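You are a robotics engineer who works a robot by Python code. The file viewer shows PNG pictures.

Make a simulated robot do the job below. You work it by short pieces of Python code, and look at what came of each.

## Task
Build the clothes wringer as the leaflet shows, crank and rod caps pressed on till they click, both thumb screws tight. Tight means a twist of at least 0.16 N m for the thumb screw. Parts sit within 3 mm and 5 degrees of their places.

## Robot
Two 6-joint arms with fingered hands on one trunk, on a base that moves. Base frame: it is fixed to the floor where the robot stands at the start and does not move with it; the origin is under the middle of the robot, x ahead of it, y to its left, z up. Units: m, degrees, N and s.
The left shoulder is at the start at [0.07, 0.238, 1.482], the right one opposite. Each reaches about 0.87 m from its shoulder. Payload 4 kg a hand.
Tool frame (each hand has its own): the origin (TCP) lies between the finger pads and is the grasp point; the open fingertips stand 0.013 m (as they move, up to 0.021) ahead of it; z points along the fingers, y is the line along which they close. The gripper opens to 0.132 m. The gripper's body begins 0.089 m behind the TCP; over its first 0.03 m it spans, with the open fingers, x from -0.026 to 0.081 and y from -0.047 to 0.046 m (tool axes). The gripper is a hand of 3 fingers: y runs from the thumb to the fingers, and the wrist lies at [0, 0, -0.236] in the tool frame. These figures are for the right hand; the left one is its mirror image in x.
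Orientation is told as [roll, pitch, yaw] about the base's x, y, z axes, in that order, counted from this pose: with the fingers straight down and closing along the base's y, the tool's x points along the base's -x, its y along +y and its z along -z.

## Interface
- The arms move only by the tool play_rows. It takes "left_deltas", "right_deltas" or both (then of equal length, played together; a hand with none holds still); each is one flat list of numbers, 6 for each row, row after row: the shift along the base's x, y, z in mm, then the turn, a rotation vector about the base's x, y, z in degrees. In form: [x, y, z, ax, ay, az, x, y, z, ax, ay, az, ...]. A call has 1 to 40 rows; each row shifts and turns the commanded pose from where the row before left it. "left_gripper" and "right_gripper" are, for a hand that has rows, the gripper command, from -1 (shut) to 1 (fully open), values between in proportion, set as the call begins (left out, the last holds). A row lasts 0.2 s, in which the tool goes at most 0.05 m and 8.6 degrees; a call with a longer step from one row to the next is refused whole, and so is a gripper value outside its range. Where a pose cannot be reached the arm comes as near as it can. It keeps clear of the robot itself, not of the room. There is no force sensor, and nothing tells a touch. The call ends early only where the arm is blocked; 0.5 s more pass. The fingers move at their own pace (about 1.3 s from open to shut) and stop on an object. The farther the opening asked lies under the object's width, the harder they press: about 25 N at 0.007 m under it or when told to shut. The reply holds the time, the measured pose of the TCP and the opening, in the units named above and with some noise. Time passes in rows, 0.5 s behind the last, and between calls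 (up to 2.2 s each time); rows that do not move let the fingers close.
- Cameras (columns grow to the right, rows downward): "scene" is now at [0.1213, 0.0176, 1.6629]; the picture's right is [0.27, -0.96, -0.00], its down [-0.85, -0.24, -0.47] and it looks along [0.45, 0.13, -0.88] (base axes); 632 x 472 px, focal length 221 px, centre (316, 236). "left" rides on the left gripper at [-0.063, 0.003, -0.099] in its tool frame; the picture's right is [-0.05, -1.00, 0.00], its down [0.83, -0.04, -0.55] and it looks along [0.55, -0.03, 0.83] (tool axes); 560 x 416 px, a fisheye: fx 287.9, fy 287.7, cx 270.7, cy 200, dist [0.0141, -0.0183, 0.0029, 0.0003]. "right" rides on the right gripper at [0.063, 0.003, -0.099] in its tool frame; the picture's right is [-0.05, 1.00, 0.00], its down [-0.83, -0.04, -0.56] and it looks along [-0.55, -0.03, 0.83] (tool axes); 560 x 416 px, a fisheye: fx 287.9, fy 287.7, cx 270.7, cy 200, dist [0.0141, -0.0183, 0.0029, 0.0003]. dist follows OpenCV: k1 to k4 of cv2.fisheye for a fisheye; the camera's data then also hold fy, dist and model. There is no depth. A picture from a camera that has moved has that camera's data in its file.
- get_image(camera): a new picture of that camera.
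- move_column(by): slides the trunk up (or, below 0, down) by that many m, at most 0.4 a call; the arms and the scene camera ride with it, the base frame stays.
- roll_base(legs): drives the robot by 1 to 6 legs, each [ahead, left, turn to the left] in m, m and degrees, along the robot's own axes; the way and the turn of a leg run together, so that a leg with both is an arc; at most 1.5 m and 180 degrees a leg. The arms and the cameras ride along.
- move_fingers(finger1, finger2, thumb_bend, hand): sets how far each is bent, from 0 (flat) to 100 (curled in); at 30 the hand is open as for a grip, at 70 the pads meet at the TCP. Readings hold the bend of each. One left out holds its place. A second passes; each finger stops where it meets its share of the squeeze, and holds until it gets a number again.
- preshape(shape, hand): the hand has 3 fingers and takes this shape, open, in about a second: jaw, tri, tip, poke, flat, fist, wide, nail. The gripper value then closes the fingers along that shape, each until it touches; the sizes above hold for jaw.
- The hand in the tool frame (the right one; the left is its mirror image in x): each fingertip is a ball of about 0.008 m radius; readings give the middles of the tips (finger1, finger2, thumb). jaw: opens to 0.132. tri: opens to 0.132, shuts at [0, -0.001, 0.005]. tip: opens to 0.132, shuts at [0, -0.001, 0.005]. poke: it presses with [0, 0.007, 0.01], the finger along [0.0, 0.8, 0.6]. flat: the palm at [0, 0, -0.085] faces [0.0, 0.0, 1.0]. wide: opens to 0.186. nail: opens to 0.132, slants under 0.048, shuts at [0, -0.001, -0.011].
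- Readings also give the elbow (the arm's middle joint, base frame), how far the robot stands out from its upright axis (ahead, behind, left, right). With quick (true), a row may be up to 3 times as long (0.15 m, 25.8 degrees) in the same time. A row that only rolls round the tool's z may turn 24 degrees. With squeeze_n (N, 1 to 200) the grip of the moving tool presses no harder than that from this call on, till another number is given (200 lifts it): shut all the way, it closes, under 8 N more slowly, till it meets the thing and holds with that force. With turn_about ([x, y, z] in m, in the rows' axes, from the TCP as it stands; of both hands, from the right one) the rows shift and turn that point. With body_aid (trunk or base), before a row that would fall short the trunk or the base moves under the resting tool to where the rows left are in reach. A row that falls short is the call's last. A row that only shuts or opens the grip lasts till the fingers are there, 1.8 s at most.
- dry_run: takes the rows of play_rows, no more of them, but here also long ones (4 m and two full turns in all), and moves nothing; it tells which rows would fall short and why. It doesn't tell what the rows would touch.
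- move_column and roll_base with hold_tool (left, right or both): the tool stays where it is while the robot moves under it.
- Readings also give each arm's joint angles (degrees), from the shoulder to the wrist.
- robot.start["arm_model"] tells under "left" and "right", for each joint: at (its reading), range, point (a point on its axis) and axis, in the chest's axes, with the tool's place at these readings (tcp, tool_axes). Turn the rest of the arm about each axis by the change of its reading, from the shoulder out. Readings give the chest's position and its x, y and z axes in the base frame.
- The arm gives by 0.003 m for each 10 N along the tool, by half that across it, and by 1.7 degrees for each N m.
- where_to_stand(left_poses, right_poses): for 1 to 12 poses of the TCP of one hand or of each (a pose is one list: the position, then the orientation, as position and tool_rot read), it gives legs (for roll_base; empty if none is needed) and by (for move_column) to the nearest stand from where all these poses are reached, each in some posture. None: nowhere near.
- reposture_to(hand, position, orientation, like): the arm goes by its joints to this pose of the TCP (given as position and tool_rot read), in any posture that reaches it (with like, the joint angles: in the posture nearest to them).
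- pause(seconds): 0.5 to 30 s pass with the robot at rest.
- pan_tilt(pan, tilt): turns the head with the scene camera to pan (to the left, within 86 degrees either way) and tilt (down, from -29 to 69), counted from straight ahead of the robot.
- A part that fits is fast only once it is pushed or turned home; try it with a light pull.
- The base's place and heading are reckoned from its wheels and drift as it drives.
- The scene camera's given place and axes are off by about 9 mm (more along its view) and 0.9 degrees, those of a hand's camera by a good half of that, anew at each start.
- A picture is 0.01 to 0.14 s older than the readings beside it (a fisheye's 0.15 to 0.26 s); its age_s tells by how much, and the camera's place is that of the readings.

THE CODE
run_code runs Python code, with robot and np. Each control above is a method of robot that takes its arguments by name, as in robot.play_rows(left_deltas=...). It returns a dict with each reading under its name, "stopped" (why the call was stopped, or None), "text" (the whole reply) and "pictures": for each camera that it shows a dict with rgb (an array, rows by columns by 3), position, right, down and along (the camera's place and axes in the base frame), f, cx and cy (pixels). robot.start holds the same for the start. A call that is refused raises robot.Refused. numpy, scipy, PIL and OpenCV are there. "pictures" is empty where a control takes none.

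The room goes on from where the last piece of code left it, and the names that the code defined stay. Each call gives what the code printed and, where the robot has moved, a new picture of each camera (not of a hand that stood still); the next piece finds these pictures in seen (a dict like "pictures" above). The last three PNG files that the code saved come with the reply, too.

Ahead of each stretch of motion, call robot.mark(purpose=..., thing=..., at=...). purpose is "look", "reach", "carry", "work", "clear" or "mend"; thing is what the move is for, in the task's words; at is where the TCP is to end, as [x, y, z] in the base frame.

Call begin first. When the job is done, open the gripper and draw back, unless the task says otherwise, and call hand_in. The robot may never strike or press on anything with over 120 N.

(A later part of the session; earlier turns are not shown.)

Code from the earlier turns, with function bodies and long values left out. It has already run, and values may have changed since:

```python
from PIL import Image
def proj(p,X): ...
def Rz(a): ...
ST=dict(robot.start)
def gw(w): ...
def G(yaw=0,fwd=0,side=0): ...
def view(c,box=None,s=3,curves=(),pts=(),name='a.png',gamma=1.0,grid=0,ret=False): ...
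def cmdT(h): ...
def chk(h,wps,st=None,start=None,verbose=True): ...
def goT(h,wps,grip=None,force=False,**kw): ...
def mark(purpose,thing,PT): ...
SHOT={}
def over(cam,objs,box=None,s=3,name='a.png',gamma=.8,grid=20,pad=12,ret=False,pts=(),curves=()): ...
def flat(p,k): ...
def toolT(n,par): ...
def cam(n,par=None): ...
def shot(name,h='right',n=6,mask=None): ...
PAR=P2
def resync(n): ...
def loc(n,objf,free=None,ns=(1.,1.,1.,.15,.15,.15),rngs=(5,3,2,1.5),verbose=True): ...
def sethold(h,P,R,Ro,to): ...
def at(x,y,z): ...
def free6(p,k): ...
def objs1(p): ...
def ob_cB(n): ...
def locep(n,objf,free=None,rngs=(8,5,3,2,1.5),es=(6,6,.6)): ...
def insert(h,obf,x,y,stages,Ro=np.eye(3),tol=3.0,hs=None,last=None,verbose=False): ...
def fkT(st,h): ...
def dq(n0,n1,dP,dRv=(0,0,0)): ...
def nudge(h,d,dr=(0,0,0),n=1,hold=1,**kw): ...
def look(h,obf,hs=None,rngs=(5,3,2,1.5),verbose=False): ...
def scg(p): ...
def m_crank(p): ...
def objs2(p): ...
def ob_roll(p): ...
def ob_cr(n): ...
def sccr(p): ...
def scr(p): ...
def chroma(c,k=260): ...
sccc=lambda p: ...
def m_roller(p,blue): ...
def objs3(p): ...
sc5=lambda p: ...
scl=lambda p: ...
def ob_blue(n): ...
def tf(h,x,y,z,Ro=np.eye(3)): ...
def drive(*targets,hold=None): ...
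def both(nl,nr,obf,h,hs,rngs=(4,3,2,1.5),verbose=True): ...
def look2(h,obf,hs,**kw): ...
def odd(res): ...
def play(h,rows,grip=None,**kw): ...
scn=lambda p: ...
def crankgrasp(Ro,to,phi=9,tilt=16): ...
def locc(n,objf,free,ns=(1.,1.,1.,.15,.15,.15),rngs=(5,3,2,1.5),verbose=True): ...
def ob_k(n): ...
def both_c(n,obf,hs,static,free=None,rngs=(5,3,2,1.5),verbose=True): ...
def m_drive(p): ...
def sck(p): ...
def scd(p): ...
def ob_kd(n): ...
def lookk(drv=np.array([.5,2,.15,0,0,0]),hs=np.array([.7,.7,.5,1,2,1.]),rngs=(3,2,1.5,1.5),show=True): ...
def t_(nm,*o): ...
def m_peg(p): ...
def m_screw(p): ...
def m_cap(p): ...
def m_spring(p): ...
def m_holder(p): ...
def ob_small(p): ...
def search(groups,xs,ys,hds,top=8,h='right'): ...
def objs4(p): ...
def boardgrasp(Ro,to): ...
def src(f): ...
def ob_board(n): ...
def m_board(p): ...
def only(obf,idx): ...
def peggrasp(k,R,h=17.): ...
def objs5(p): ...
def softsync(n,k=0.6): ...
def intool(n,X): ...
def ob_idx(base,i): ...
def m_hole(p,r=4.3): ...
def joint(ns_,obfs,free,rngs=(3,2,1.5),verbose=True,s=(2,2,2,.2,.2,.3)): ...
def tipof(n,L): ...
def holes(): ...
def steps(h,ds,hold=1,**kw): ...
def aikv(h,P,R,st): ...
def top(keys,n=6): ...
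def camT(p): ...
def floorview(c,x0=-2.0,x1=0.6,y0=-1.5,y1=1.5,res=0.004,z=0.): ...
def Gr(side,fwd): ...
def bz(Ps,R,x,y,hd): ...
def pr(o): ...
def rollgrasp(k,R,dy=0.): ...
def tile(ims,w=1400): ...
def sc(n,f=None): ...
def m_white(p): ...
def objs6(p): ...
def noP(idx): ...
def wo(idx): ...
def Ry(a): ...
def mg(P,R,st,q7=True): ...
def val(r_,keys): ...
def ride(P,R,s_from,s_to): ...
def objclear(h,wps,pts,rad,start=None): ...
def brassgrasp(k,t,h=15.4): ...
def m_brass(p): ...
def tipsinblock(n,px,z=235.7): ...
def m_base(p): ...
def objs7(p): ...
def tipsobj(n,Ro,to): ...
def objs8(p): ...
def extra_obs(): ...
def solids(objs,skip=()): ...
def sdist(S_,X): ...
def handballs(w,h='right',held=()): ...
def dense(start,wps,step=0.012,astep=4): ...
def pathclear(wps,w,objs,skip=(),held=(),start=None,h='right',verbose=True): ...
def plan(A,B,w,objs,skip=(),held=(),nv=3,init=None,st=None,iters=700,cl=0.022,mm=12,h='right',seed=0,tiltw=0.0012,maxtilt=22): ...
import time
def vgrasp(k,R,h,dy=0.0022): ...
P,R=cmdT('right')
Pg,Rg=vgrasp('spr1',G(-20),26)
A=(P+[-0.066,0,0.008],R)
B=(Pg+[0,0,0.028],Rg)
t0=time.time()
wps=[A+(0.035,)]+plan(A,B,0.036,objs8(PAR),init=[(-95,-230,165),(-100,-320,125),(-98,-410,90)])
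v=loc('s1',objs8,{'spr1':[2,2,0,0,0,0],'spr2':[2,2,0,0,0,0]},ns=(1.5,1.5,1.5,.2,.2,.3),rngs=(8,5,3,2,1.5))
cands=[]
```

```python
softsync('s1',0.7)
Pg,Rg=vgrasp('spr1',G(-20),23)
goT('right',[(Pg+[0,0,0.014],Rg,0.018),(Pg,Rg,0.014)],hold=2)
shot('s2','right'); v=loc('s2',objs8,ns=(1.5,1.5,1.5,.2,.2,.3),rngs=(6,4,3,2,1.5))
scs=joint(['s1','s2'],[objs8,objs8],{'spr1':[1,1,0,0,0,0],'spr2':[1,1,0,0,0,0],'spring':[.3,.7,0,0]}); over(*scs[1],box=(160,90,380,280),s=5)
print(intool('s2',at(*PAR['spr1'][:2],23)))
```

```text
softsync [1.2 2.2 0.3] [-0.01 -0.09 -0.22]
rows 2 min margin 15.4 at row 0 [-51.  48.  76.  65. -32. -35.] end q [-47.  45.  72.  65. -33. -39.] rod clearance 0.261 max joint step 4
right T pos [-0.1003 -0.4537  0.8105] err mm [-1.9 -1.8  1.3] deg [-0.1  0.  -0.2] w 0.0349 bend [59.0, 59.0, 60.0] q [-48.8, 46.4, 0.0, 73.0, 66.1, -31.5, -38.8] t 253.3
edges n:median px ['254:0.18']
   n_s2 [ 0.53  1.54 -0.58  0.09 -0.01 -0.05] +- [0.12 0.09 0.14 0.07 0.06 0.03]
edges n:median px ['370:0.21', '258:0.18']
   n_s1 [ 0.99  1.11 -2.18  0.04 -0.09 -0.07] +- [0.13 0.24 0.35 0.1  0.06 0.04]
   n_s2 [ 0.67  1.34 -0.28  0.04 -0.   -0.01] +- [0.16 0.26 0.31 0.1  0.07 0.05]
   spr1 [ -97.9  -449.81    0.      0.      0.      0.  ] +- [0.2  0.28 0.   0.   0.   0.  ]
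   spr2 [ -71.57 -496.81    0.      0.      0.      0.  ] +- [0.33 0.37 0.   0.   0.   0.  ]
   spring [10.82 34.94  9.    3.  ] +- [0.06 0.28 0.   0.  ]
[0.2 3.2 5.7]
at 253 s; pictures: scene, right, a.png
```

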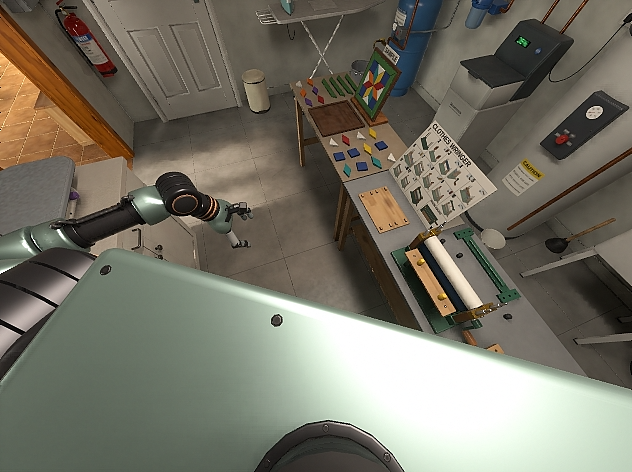

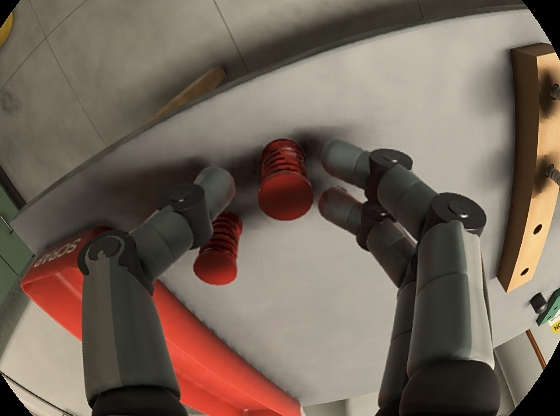

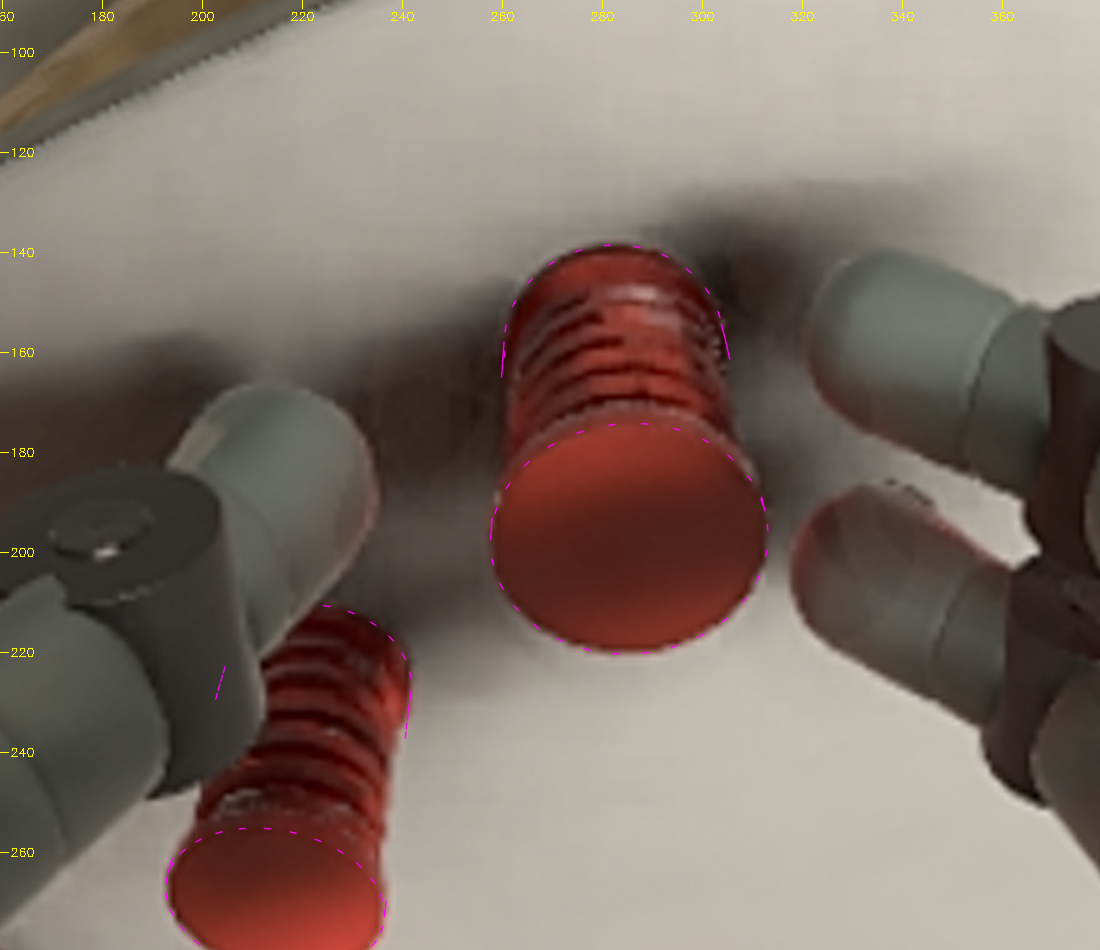

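```python
d=Rg@np.array([0,0.5,0])
steps('right',[tuple(d)],hold=2,grip=-1,squeeze_n=10); print(ST['right_fingertips'])
shot('s3','right'); v=loc('s3',objs8,{'spr1':[1,1,0,2,2,0]},ns=(1.5,1.5,1.5,.2,.2,.3),rngs=(6,4,3,2,1.5)); over(*v,box=(160,90,380,280),s=5)
print(intool('s3',at(*PAR['spr1'][:2],23)))
```

```text
right T pos [-0.1002 -0.4539  0.8106] err mm [-2.1 -2.5  1.4] deg [-0.1 -0.1 -0.2] w 0.013 bend [67.0, 66.0, 67.0] q [-48.9, 46.5, 0.0, 73.0, 66.0, -31.5, -38.7] t 255.1
[[0.0121, 0.0145, 0.0044], [-0.0126, 0.015, 0.0056], [0.0008, -0.0125, 0.0028]]
edges n:median px ['256:0.19']
   n_s3 [ 0.77  1.03 -0.49  0.02  0.04  0.01] +- [0.17 0.19 0.15 0.1  0.07 0.05]
   spr1 [ -97.88 -449.8     0.     -0.94    2.07    0.  ] +- [0.27 0.26 0.   0.43 0.46 0.  ]
[0.5 3.7 5.6]
at 255 s; pictures: scene, right, a.png
```

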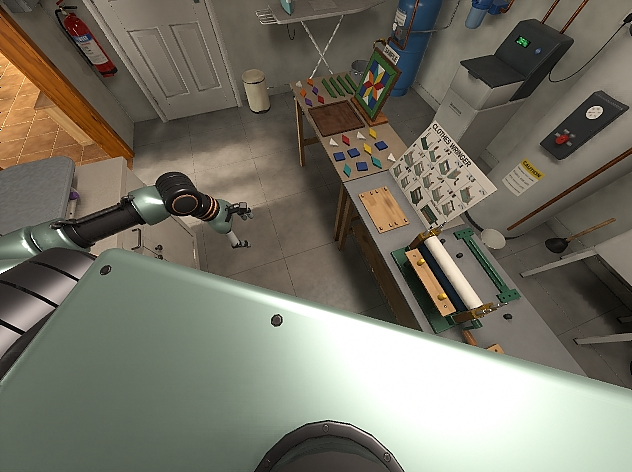

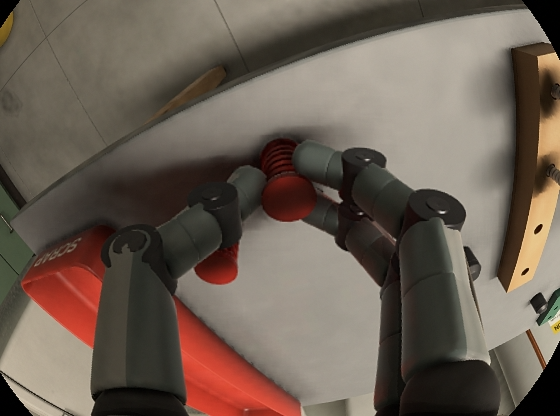

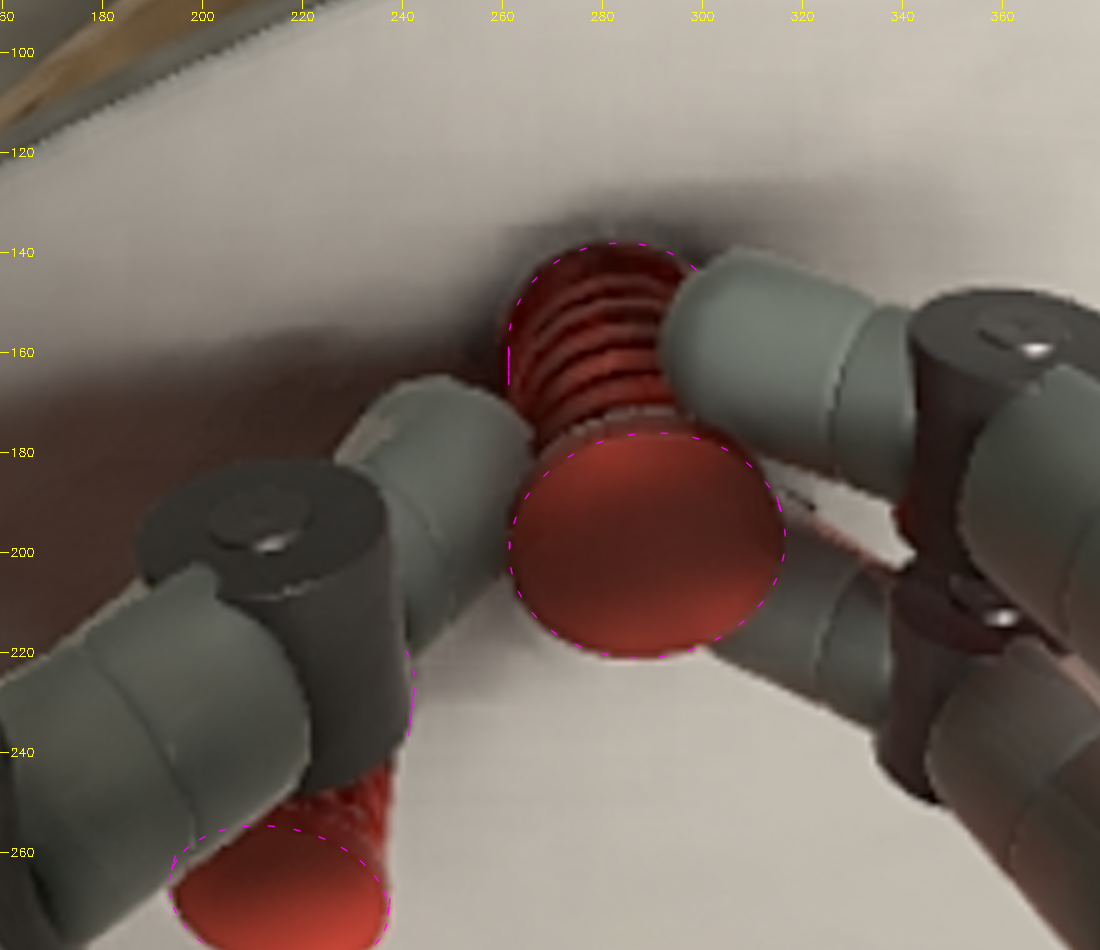

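```python
sethold('right',*toolT('s3',PAR),*free6(PAR,'spr1')); ob_s1=ob_idx(objs8,18)
Hs=[(0,0,5,11),(0,0,17,11),(0,0,29,11)]
P,R=cmdT('right'); A=(P+[0,0,0.03],R); B=tf('right',0,149.7,222,Rz(20))
wps=[(P+[0,0,0.012],R,0.012),A+(0.02,)]+plan(A,B,0.013,objs8(PAR),skip=[18],held=Hs,nv=4,init=[(-100,-340,120),(-105,-180,190),(-70,-10,235),(-15,105,262)],iters=900,mm=9)+[tf('right',0,149.7,198,Rz(20))+(0.024,),tf('right',0,149.7,187,Rz(20))+(0.011,)]
pathclear(wps[2:],0.013,objs8(PAR),skip=[18],held=Hs,start=A); chk('right',wps)
```

```text
cost 1.02 length 0.652 turn 20 clear 0.0114 margin 9.6
[[ -99. -312.  125.   -1.    1.   -1.]
 [ -93. -164.  179.   -1.    0.   -1.]
 [ -44.  -10.  230.   -1.    1.   -3.]
 [  -4.  101.  265.    1.    0.   -3.]]
clearance 1.1 mm: ball 26 vs obj 5 at [ -0. 145. 216.]
rows 23 min margin 9.7 at row 3 [-56.  58.  94.  53. -36. -10.] end q [ 36.   6.  55.   5. -89. -38.] rod clearance 0.133 max joint step 11
at 255 s; pictures: none, as the robot has not moved
```

```python
c=cam('g2'); Ro,to=flat({'k':np.array([137.72,-3.12,-25.12]),'zt':PAR['zt']},'k')
for h_ in(8,10,12): print(h_,np.round(proj(c,to+[0,0,(21.1+h_)/1000]),1))
print(np.round(proj(c,np.array([to+Ro@[0,s*0.0056,0.0271] for s in(-1,1)])),1))
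Image.fromarray(view(c,(255,175,310,230),12,ret=True,gamma=.6,grid=10)).save('a.png')
```

```text
8 [280.9 208.3]
10 [281.1 211.9]
12 [281.2 215.6]
[[266.6 205.4]
 [294.8 204.3]]
at 255 s; pictures: a.png
```

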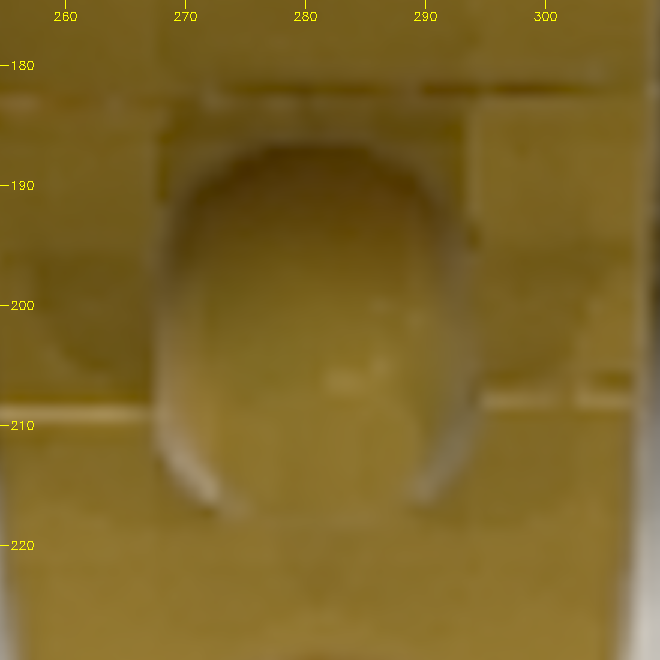

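```python
PAR['stud']=np.array([5.3,8.,9.8,3.5])
mark('carry','red spring',tf('right',0,149.7,170,Rz(20))[0])
goT('right',wps,step=0.048,hold=3)
v,n=look('right',ob_s1,hs=[1,1,1,2,2,0],rngs=(8,5,3,2,1.5),verbose=True); over(*v,box=(140,10,420,330),s=3)
```

```text
rows 23 min margin 9.7 at row 3 [-56.  58.  94.  53. -36. -10.] end q [ 36.   6.  55.   5. -89. -38.] rod clearance 0.133 max joint step 11
right T pos [-0.0067  0.1418  0.9994] err mm [-6.4 -3.5  2.6] deg [ 0.  -0.2 -0.1] w 0.0113 bend [67.0, 66.0, 68.0] q [33.0, 6.5, 0.0, 61.6, 5.1, -92.3, -37.7] t 260.4
edges n:median px ['761:0.25']
   n_i65 [ 0.74  1.15 -0.37 -0.01  0.03 -0.03] +- [0.06 0.04 0.12 0.03 0.03 0.02]
   hd_right [ 0.2  -0.19  0.1   0.3  -1.01  0.  ] +- [0.54 0.32 0.54 0.51 0.77 0.  ]
held at mm [ -4.21 146.8  189.13] rot [ 0.28 -1.13 19.91]
    i65 slip [ 0.2 -0.2  0.1  0.3 -1.   0. ] tool-cmd [-4.5 -2.8  2. ]
at 260 s; pictures: scene, right, a.png
```

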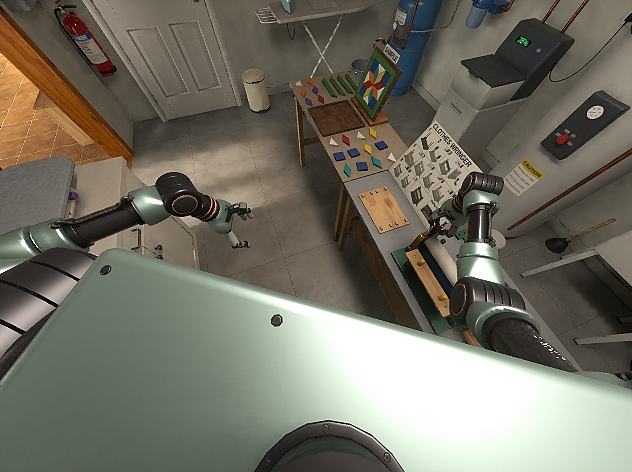

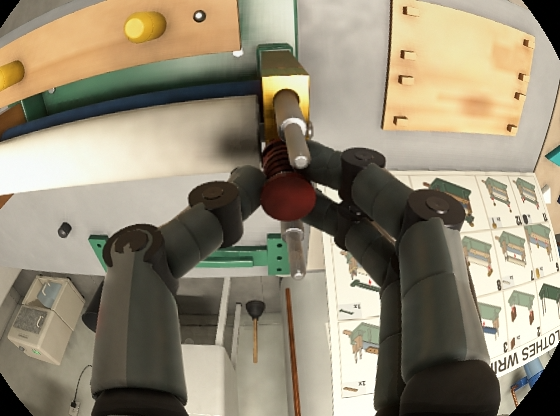

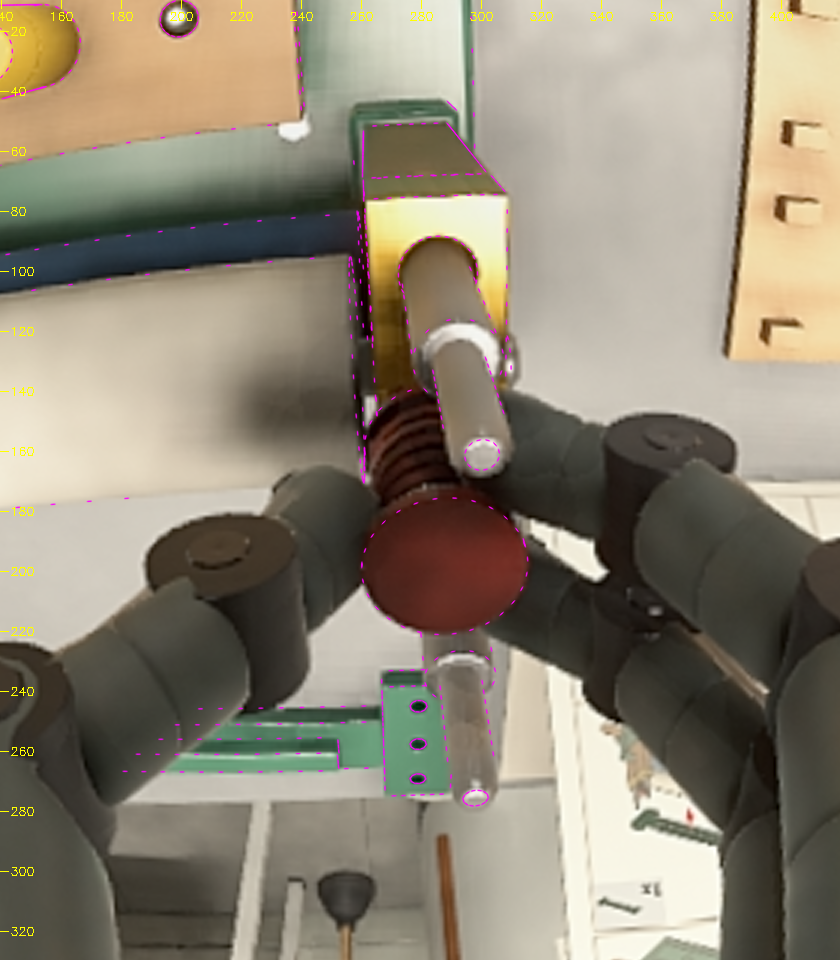

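```python
steps('right',[(3.8,2.6,-2,-0.2,0.6,0),(0,0,-3)],hold=2)
v,n=look('right',ob_s1,hs=[.3,.3,.3,.7,.7,0]); over(*v,box=(200,60,380,290),s=4)
```

```text
right T pos [0.0012 0.1437 0.9929] err mm [-2.2 -4.2  1.1] deg [ 0.  -0.2 -0.2] w 0.0113 bend [67.0, 66.0, 68.0] q [35.2, 6.7, 0.0, 56.9, 5.5, -90.5, -38.3] t 261.3
held at mm [  2.36 148.44 182.85] rot [ 0.14 -0.44 19.91]
    i66 slip [ 0.   0.   0.   0.  -0.1  0. ] tool-cmd [-1.5 -3.6  0.8]
at 261 s; pictures: scene, right, a.png
```

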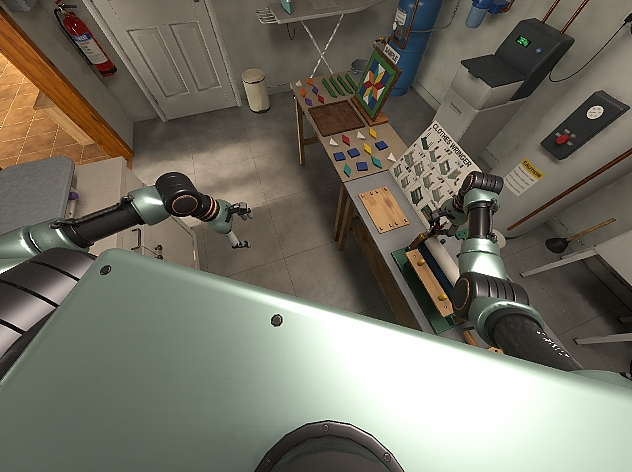

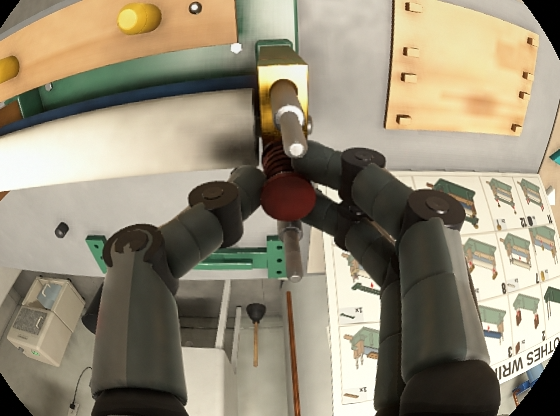

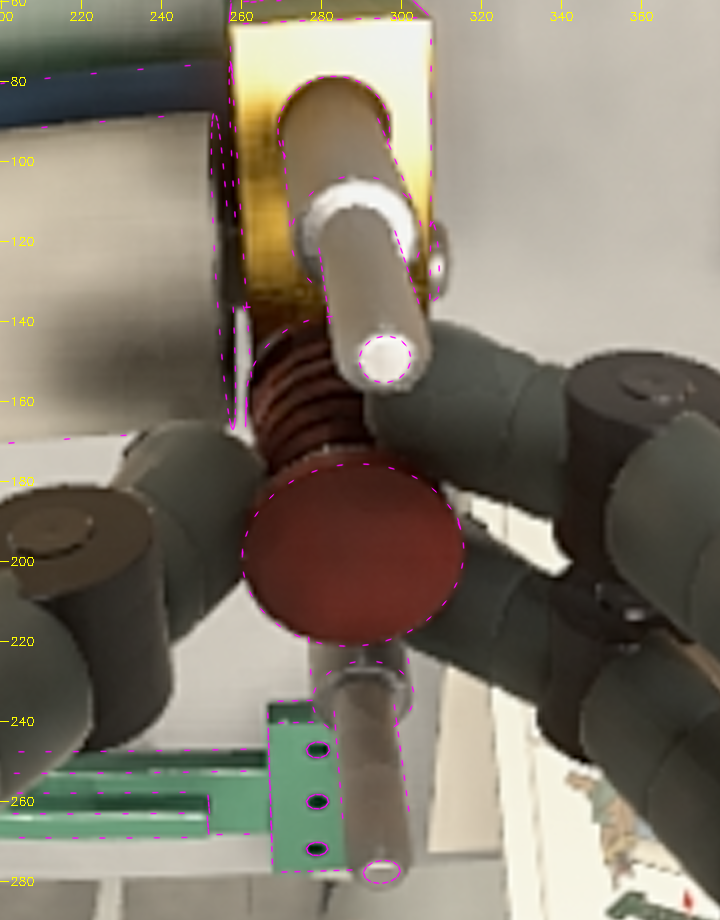

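```python
steps('right',[(-1.15,0.6,-0.8)],hold=2)
v,n=look('right',ob_s1,hs=[.2,.2,.2,.5,.5,0])
```

```text
right T pos [-0.0005  0.1457  0.9924] err mm [-2.8 -2.8  1.4] deg [ 0.  -0.2 -0.2] w 0.0113 bend [67.0, 66.0, 68.0] q [35.2, 6.5, 0.0, 56.8, 5.3, -90.3, -38.2] t 262.0
held at mm [  0.87 149.66 181.97] rot [ 0.16 -0.52 19.91]
    i67 slip [ 0.  -0.  -0.  -0.  -0.1  0. ] tool-cmd [-1.8 -3.   0.7]
at 262 s; pictures: scene
```

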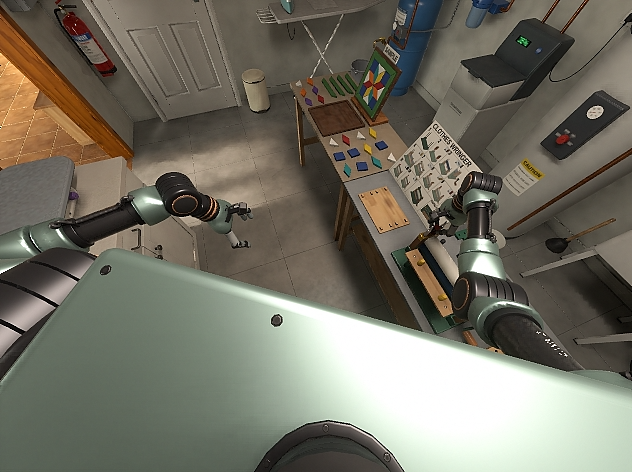

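```python
steps('right',[(-0.6,0.1,-2),(0,0,-2.5),(0,0,-2.5)],hold=1)
v,n=look('right',ob_s1,hs=[1,1,1,2,2,0]); over(*v,box=(200,60,380,290),s=4)
```

```text
right T pos [-0.0011  0.1453  0.9851] err mm [-2.8 -3.2  1.1] deg [ 0.  -0.2 -0.2] w 0.011 bend [66.0, 66.0, 68.0] q [35.5, 6.5, 0.0, 54.9, 5.3, -88.8, -38.4] t 263.1
held at mm [  1.48 149.45 175.46] rot [-1.7  -2.12 19.97]
    i68 slip [ 0.1 -0.9  0.5 -1.9 -1.6  0. ] tool-cmd [-1.  -2.5  0.7]
at 263 s; pictures: scene, right, a.png
```

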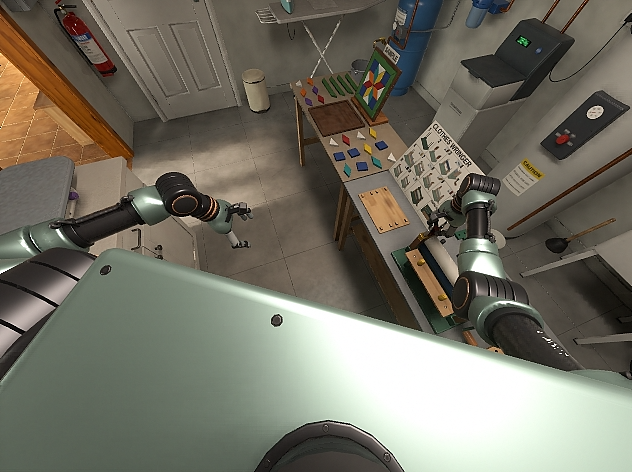

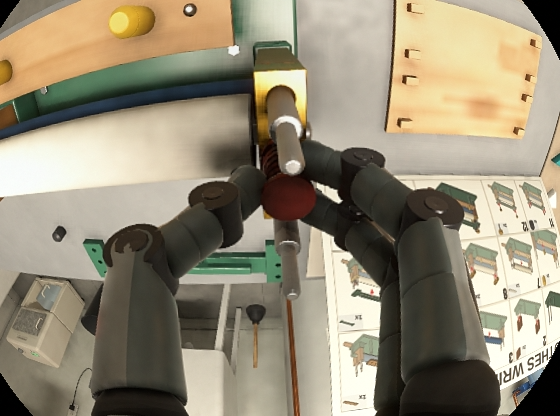

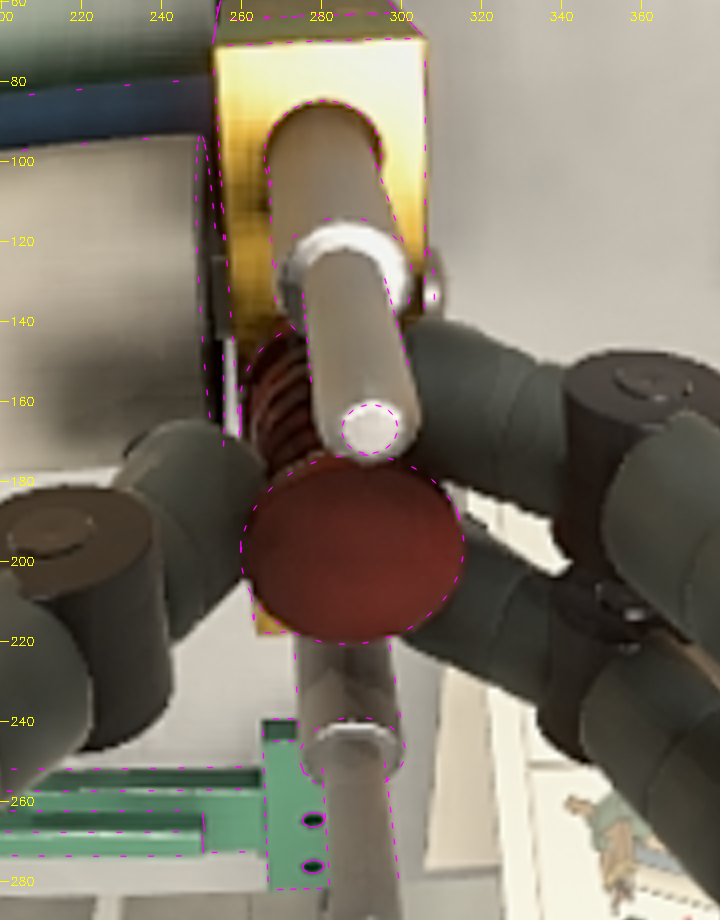

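```python
steps('right',[(-0.3,0,-3),(0,0,-3)],hold=1)
v,n=look('right',ob_s1,hs=[.5,.5,1,1,1,0]); over(*v,box=(200,60,380,290),s=4)
```

```text
right T pos [-0.0006  0.1473  0.9822] err mm [-2.  -1.3  4.2] deg [-0.1 -0.3 -0. ] w 0.011 bend [67.0, 66.0, 68.0] q [35.5, 6.4, 0.0, 54.3, 5.1, -87.9, -38.3] t 263.8
held at mm [  1.09 149.12 172.85] rot [-1.86 -1.79 19.95]
    i69 slip [ 0.2 -0.1  0.4 -0.2  0.5  0. ] tool-cmd [-1.3 -2.9  3.7]
at 264 s; pictures: scene, right, a.png
```

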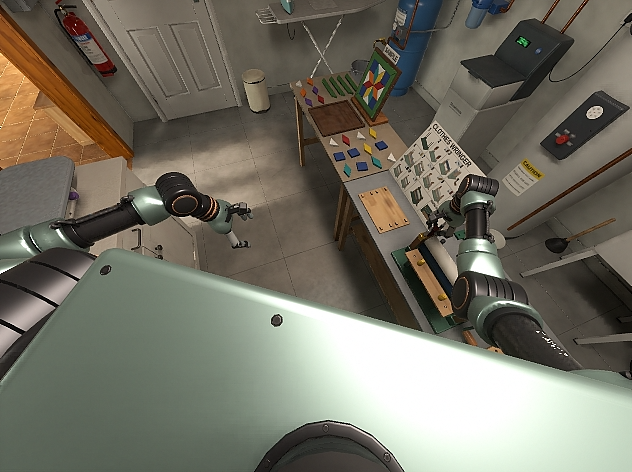

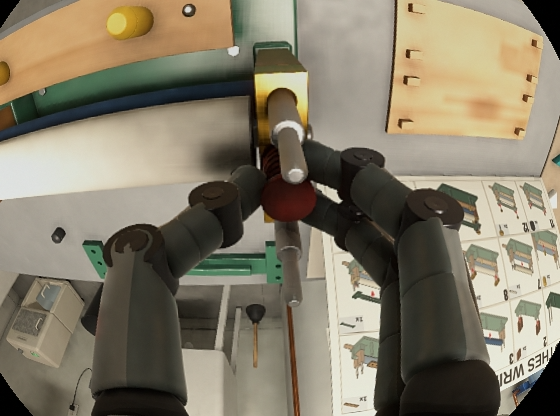

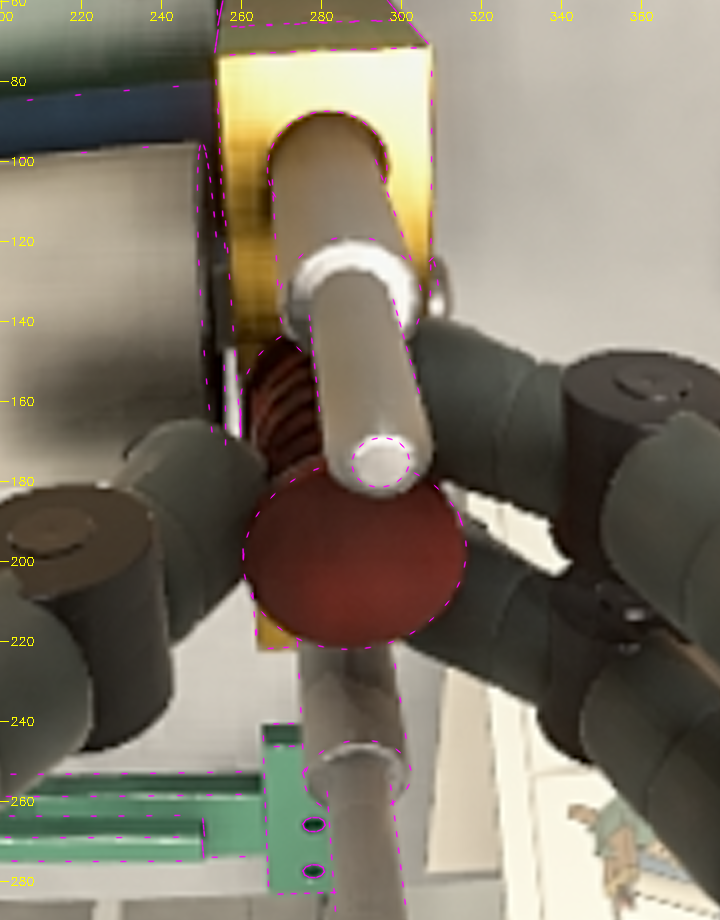

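```python
P,R=cmdT('right'); mark('clear','red spring',P+[0,0,0.06])
steps('right',[(0,0,2.5)],hold=1,grip=gw(0.035))
PAR['spr1']=np.array([0,149.7,170.5,0,0,0])
shot('s4','right'); v=loc('s4',objs8,{'spr1':[1,1,3,2,2,0]},ns=(1.5,1.5,1.5,.15,.15,.2),rngs=(6,4,3,2,1.5)); over(*v,box=(200,60,380,290),s=4)
```

```text
right T pos [0.0009 0.146  0.9814] err mm [-0.5 -2.6  0.9] deg [-0.1 -0.1 -0.2] w 0.0246 bend [63.0, 62.0, 63.0] q [35.5, 6.3, 0.0, 54.1, 5.1, -88.1, -38.3] t 264.7
edges n:median px ['676:0.28']
   n_s4 [-0.92 -0.26 -0.98 -0.09  0.01 -0.  ] +- [0.06 0.03 0.11 0.03 0.03 0.02]
   spr1 [  0.56 149.05 172.86  -0.11  -2.15   0.  ] +- [0.43 0.13 0.56 0.29 0.84 0.  ]
at 265 s; pictures: scene, right, a.png
```

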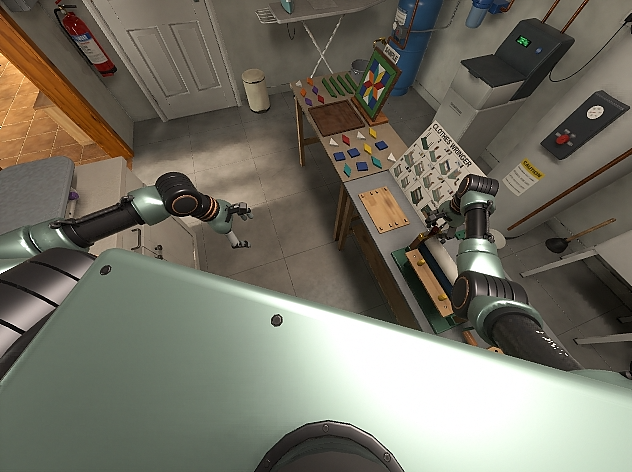

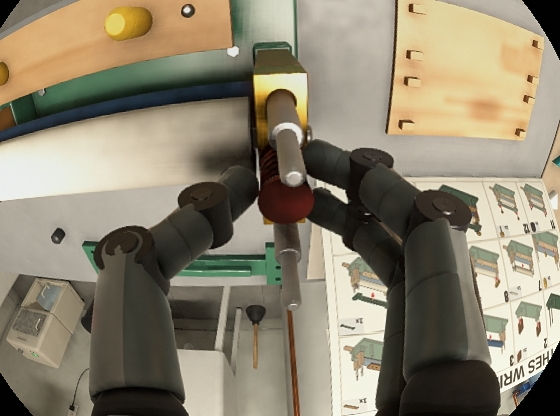

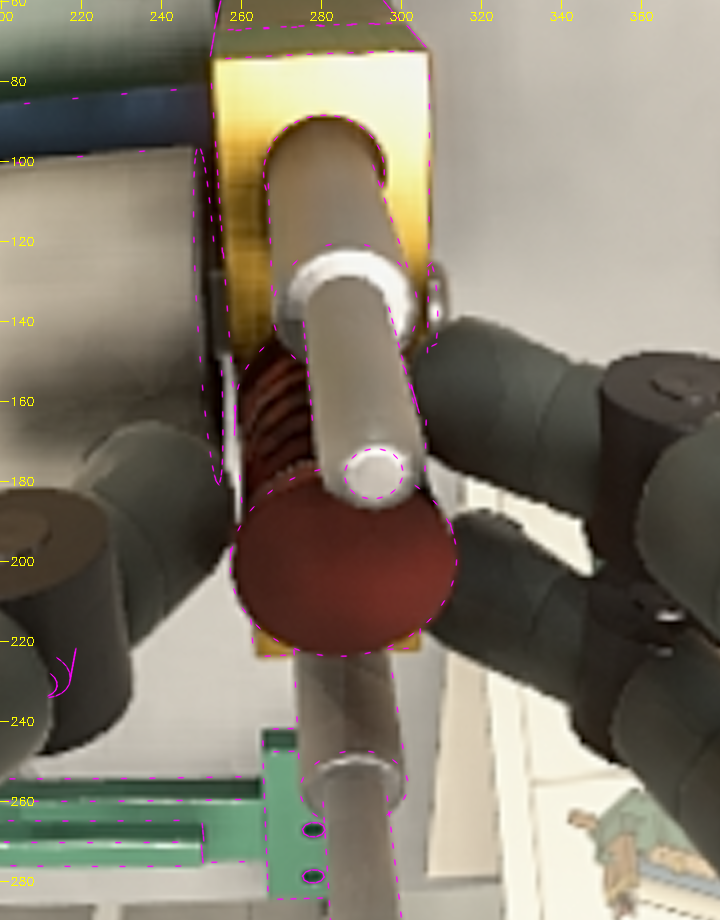

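```python
P,R=cmdT('right'); Pg,Rg=vgrasp('spr2',G(-35),23)
A=(P+[0,0,0.058],R); B=(Pg+[0,0,0.03],Rg); PAR['spr1']=np.array([0,149.7,171,0,0,0])
wps=[A+(0.03,)]+plan(A,B,0.035,objs8(PAR),nv=4,init=[(-40,60,262),(-85,-80,215),(-105,-240,150),(-90,-410,90)],iters=700,mm=9)
pathclear(wps,0.035,objs8(PAR)); chk('right',wps)
```

```text
cost 1.11 length 0.699 turn 37 clear 0.0155 margin 9.8
[[ -10.   95.  265.    1.   -1.    5.]
 [ -53.  -28.  231.   -1.   -1.    5.]
 [-100. -192.  174.   -5.    0.    2.]
 [ -86. -353.  105.   -1.    2.   -2.]]
clearance 7.6 mm: ball 19 vs obj 18 at [  1. 149. 211.]
rows 22 min margin 9.7 at row 19 [-56.  58.  85.  65. -32. -11.] end q [-53.  53.  70.  83. -29. -35.] rod clearance 0.132 max joint step 14
at 265 s; pictures: none, as the robot has not moved
```

```python
mark('reach','red spring',Pg)
goT('right',wps[:3],step=0.045,hold=2)
shot('s5','right'); v=loc('s5',objs8,ns=(2.5,2.5,2.5,.2,.2,.3),rngs=(8,5,3,2,1.5)); over(*v,box=(0,0,560,416),s=2,name='b.png')
uv=proj(v[0],at(0,149.7,188)); Image.fromarray(tile([over(*v,box=(uv[0]-40,uv[1]-40,uv[0]+40,uv[1]+40),s=8.5,ret=True),view(v[0],(uv[0]-40,uv[1]-40,uv[0]+40,uv[1]+40),8.5,ret=True,gamma=.7)])).save('a.png')
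```

```text
rows 8 min margin 10.0 at row 5 [  15.   15.   92.   14. -105.  -29.] end q [   4.   21.  102.   20. -104.  -22.] rod clearance 0.177 max joint step 10
right T pos [-0.0595 -0.0329  1.0127] err mm [-6.2 -5.2  0.4] deg [ 0.1 -0.   0.1] w 0.0357 bend [59.0, 60.0, 59.0] q [1.2, 22.8, 0.0, 104.5, 21.6, -103.9, -21.0] t 267.1
edges n:median px ['1334:0.26']
   n_s5 [ 1.37  1.47 -1.43 -0.05  0.02 -0.06] +- [0.06 0.09 0.07 0.02 0.02 0.01]
at 267 s; pictures: scene, right, b.png, a.png
```

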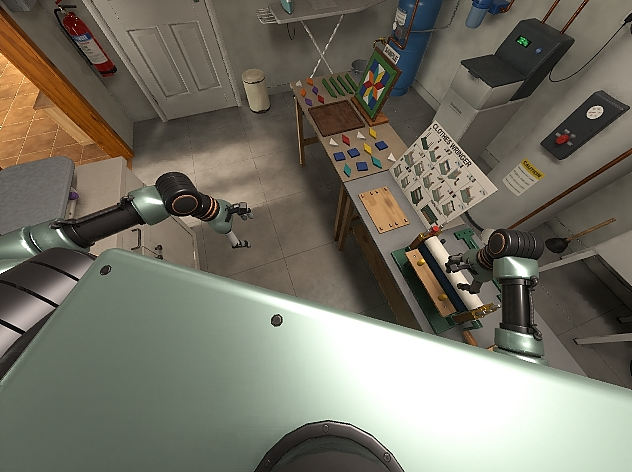

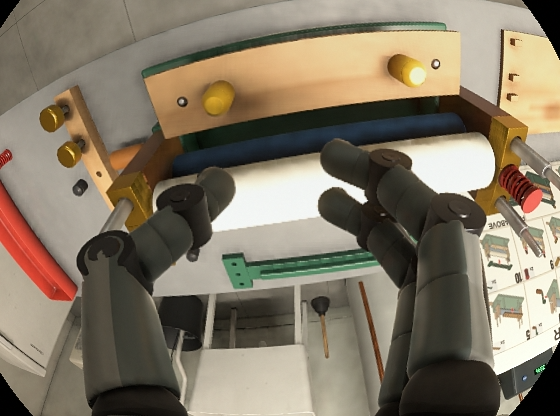

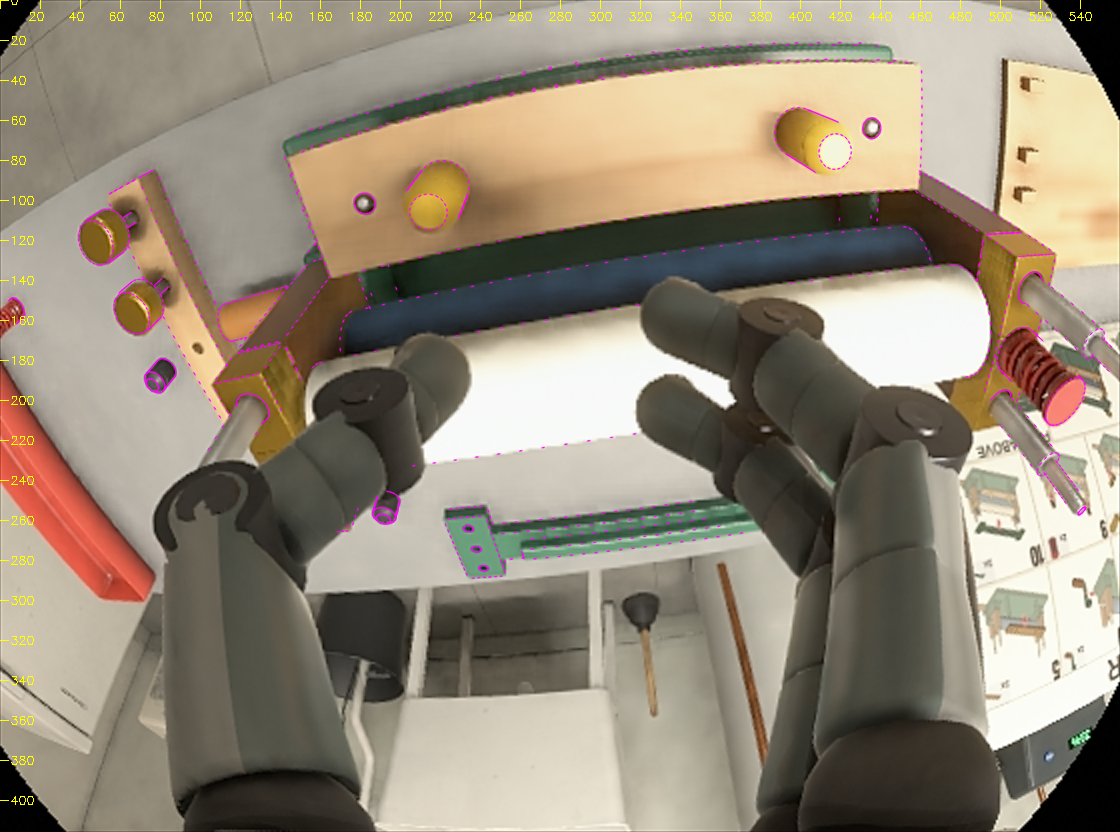

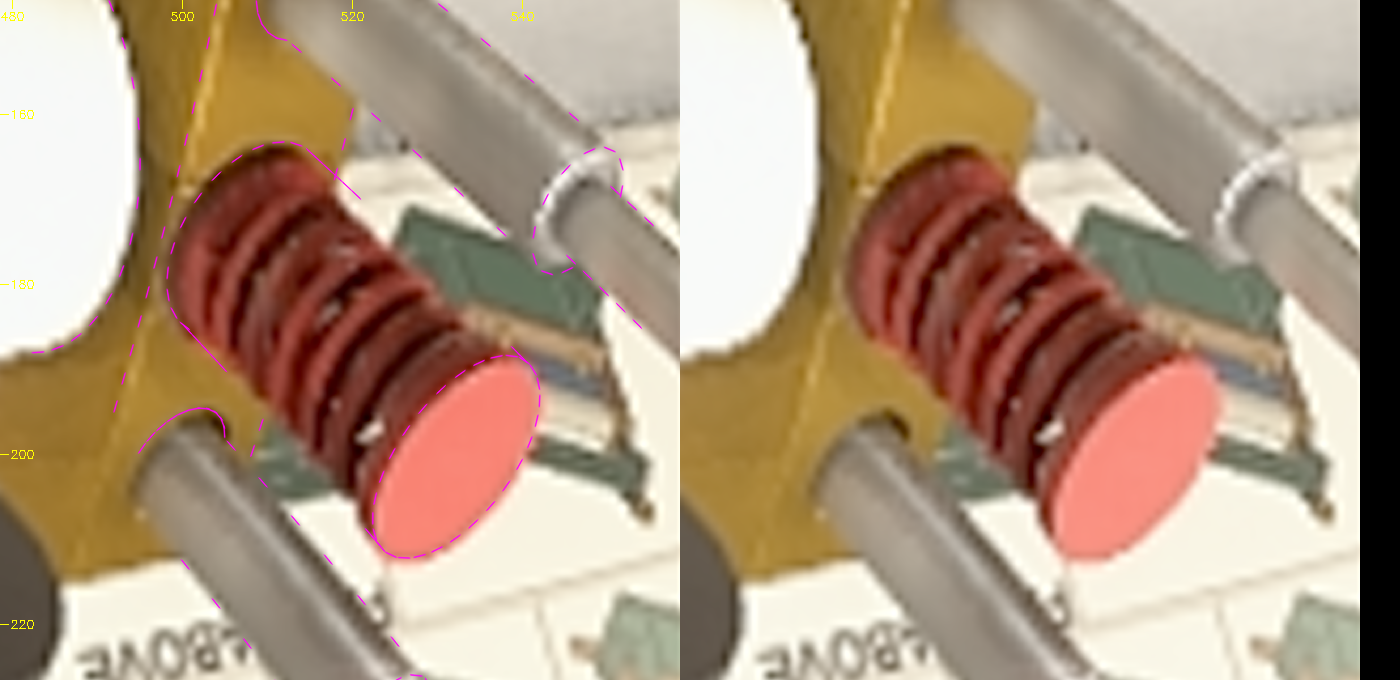

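```python
scs=joint(['s4','s5'],[objs8,objs8],{'spr1':[1,1,3,2,2,0],'bL':[.5,.5,1.5,1,1,.5]},rngs=(2.5,2,1.5))
scs=joint(['s5'],[objs8],{'spr1':[.5,.5,3,1,1,0],'bL':[.3,.3,1.5,1,1,.5]},rngs=(2,1.5,1.2))
Image.fromarray(tile([over(*scs[0],box=(uv[0]-50,uv[1]-80,uv[0]+40,uv[1]+50),s=7,ret=True),over(*sc('s4',objs8),box=(230,40,340,240),s=4.5,ret=True,gamma=.6)])).save('a.png')
```

```text
edges n:median px ['676:0.26', '1336:0.23']
   n_s4 [-0.91 -0.24 -0.98 -0.1   0.01 -0.  ] +- [0.06 0.03 0.1  0.03 0.03 0.02]
   n_s5 [ 1.36  1.34 -1.14  0.01  0.03 -0.05] +- [0.06 0.09 0.08 0.02 0.02 0.01]
   spr1 [  0.27 149.06 172.01  -0.24  -0.08   0.  ] +- [0.24 0.13 0.19 0.26 0.42 0.  ]
   bL [ -0.1  150.02 149.45  -0.39  -0.26  -0.4 ] +- [0.13 0.19 0.18 0.51 0.23 0.15]
edges n:median px ['1331:0.22']
   n_s5 [ 1.37  1.35 -1.16  0.    0.03 -0.05] +- [0.06 0.09 0.09 0.02 0.02 0.01]
   spr1 [  0.13 148.99 171.97  -0.32  -0.09   0.  ] +- [0.32 0.4  0.39 0.57 0.48 0.  ]
   bL [ -0.18 149.99 149.69   0.05  -0.36  -0.34] +- [0.21 0.26 0.33 0.56 0.31 0.32]
at 267 s; pictures: a.png
```

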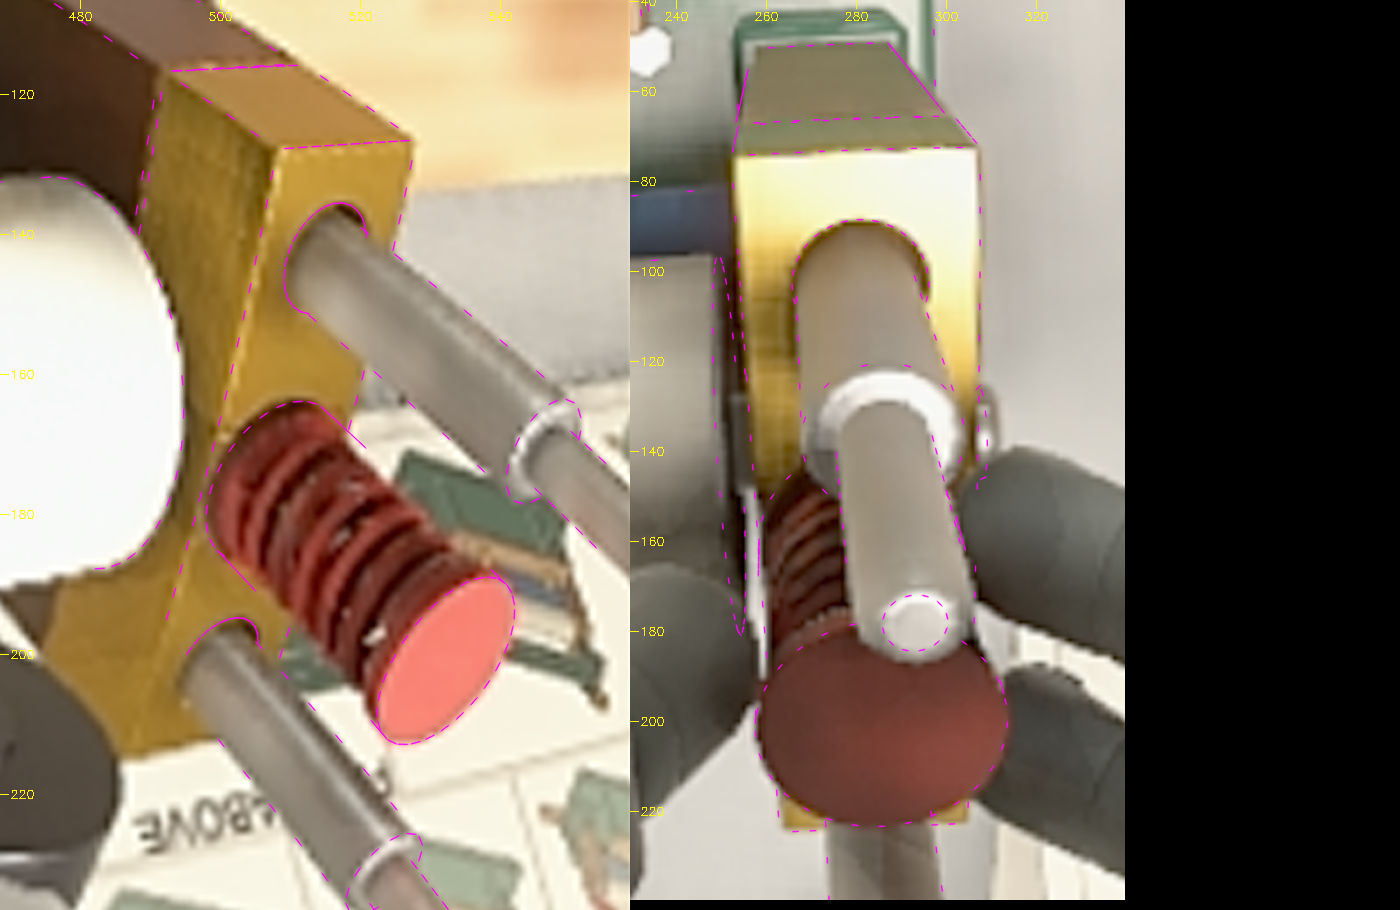

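```python
goT('right',wps[3:],step=0.048,hold=3)
shot('s6','right'); v=loc('s6',objs8,{'spr2':[2,2,0,0,0,0]},ns=(1.5,1.5,1.2,.2,.2,.3),rngs=(8,5,3,2,1.5)); over(*v,box=(0,0,560,416),s=2)
print(intool('s6',at(*PAR['spr2'][:2],23)))
```

```text
rows 14 min margin 9.7 at row 11 [-56.  58.  85.  65. -32. -11.] end q [-53.  53.  70.  83. -29. -35.] rod clearance 0.132 max joint step 14
right T pos [-0.0735 -0.505   0.8437] err mm [-0.7 -6.4  4.5] deg [-0.2  0.3  0.1] w 0.0357 bend [59.0, 60.0, 59.0] q [-55.7, 54.3, 0.0, 70.2, 86.3, -27.5, -36.8] t 271.0
edges n:median px ['143:0.20']
   n_s6 [ 1.16  1.48 -1.06  0.1  -0.11 -0.11] +- [0.77 0.6  0.51 0.13 0.16 0.21]
   spr2 [ -71.42 -497.17    0.      0.      0.      0.  ] +- [0.67 0.63 0.   0.   0.   0.  ]
[ 2.9  6.1 37.8]
at 271 s; pictures: scene, right, a.png
```

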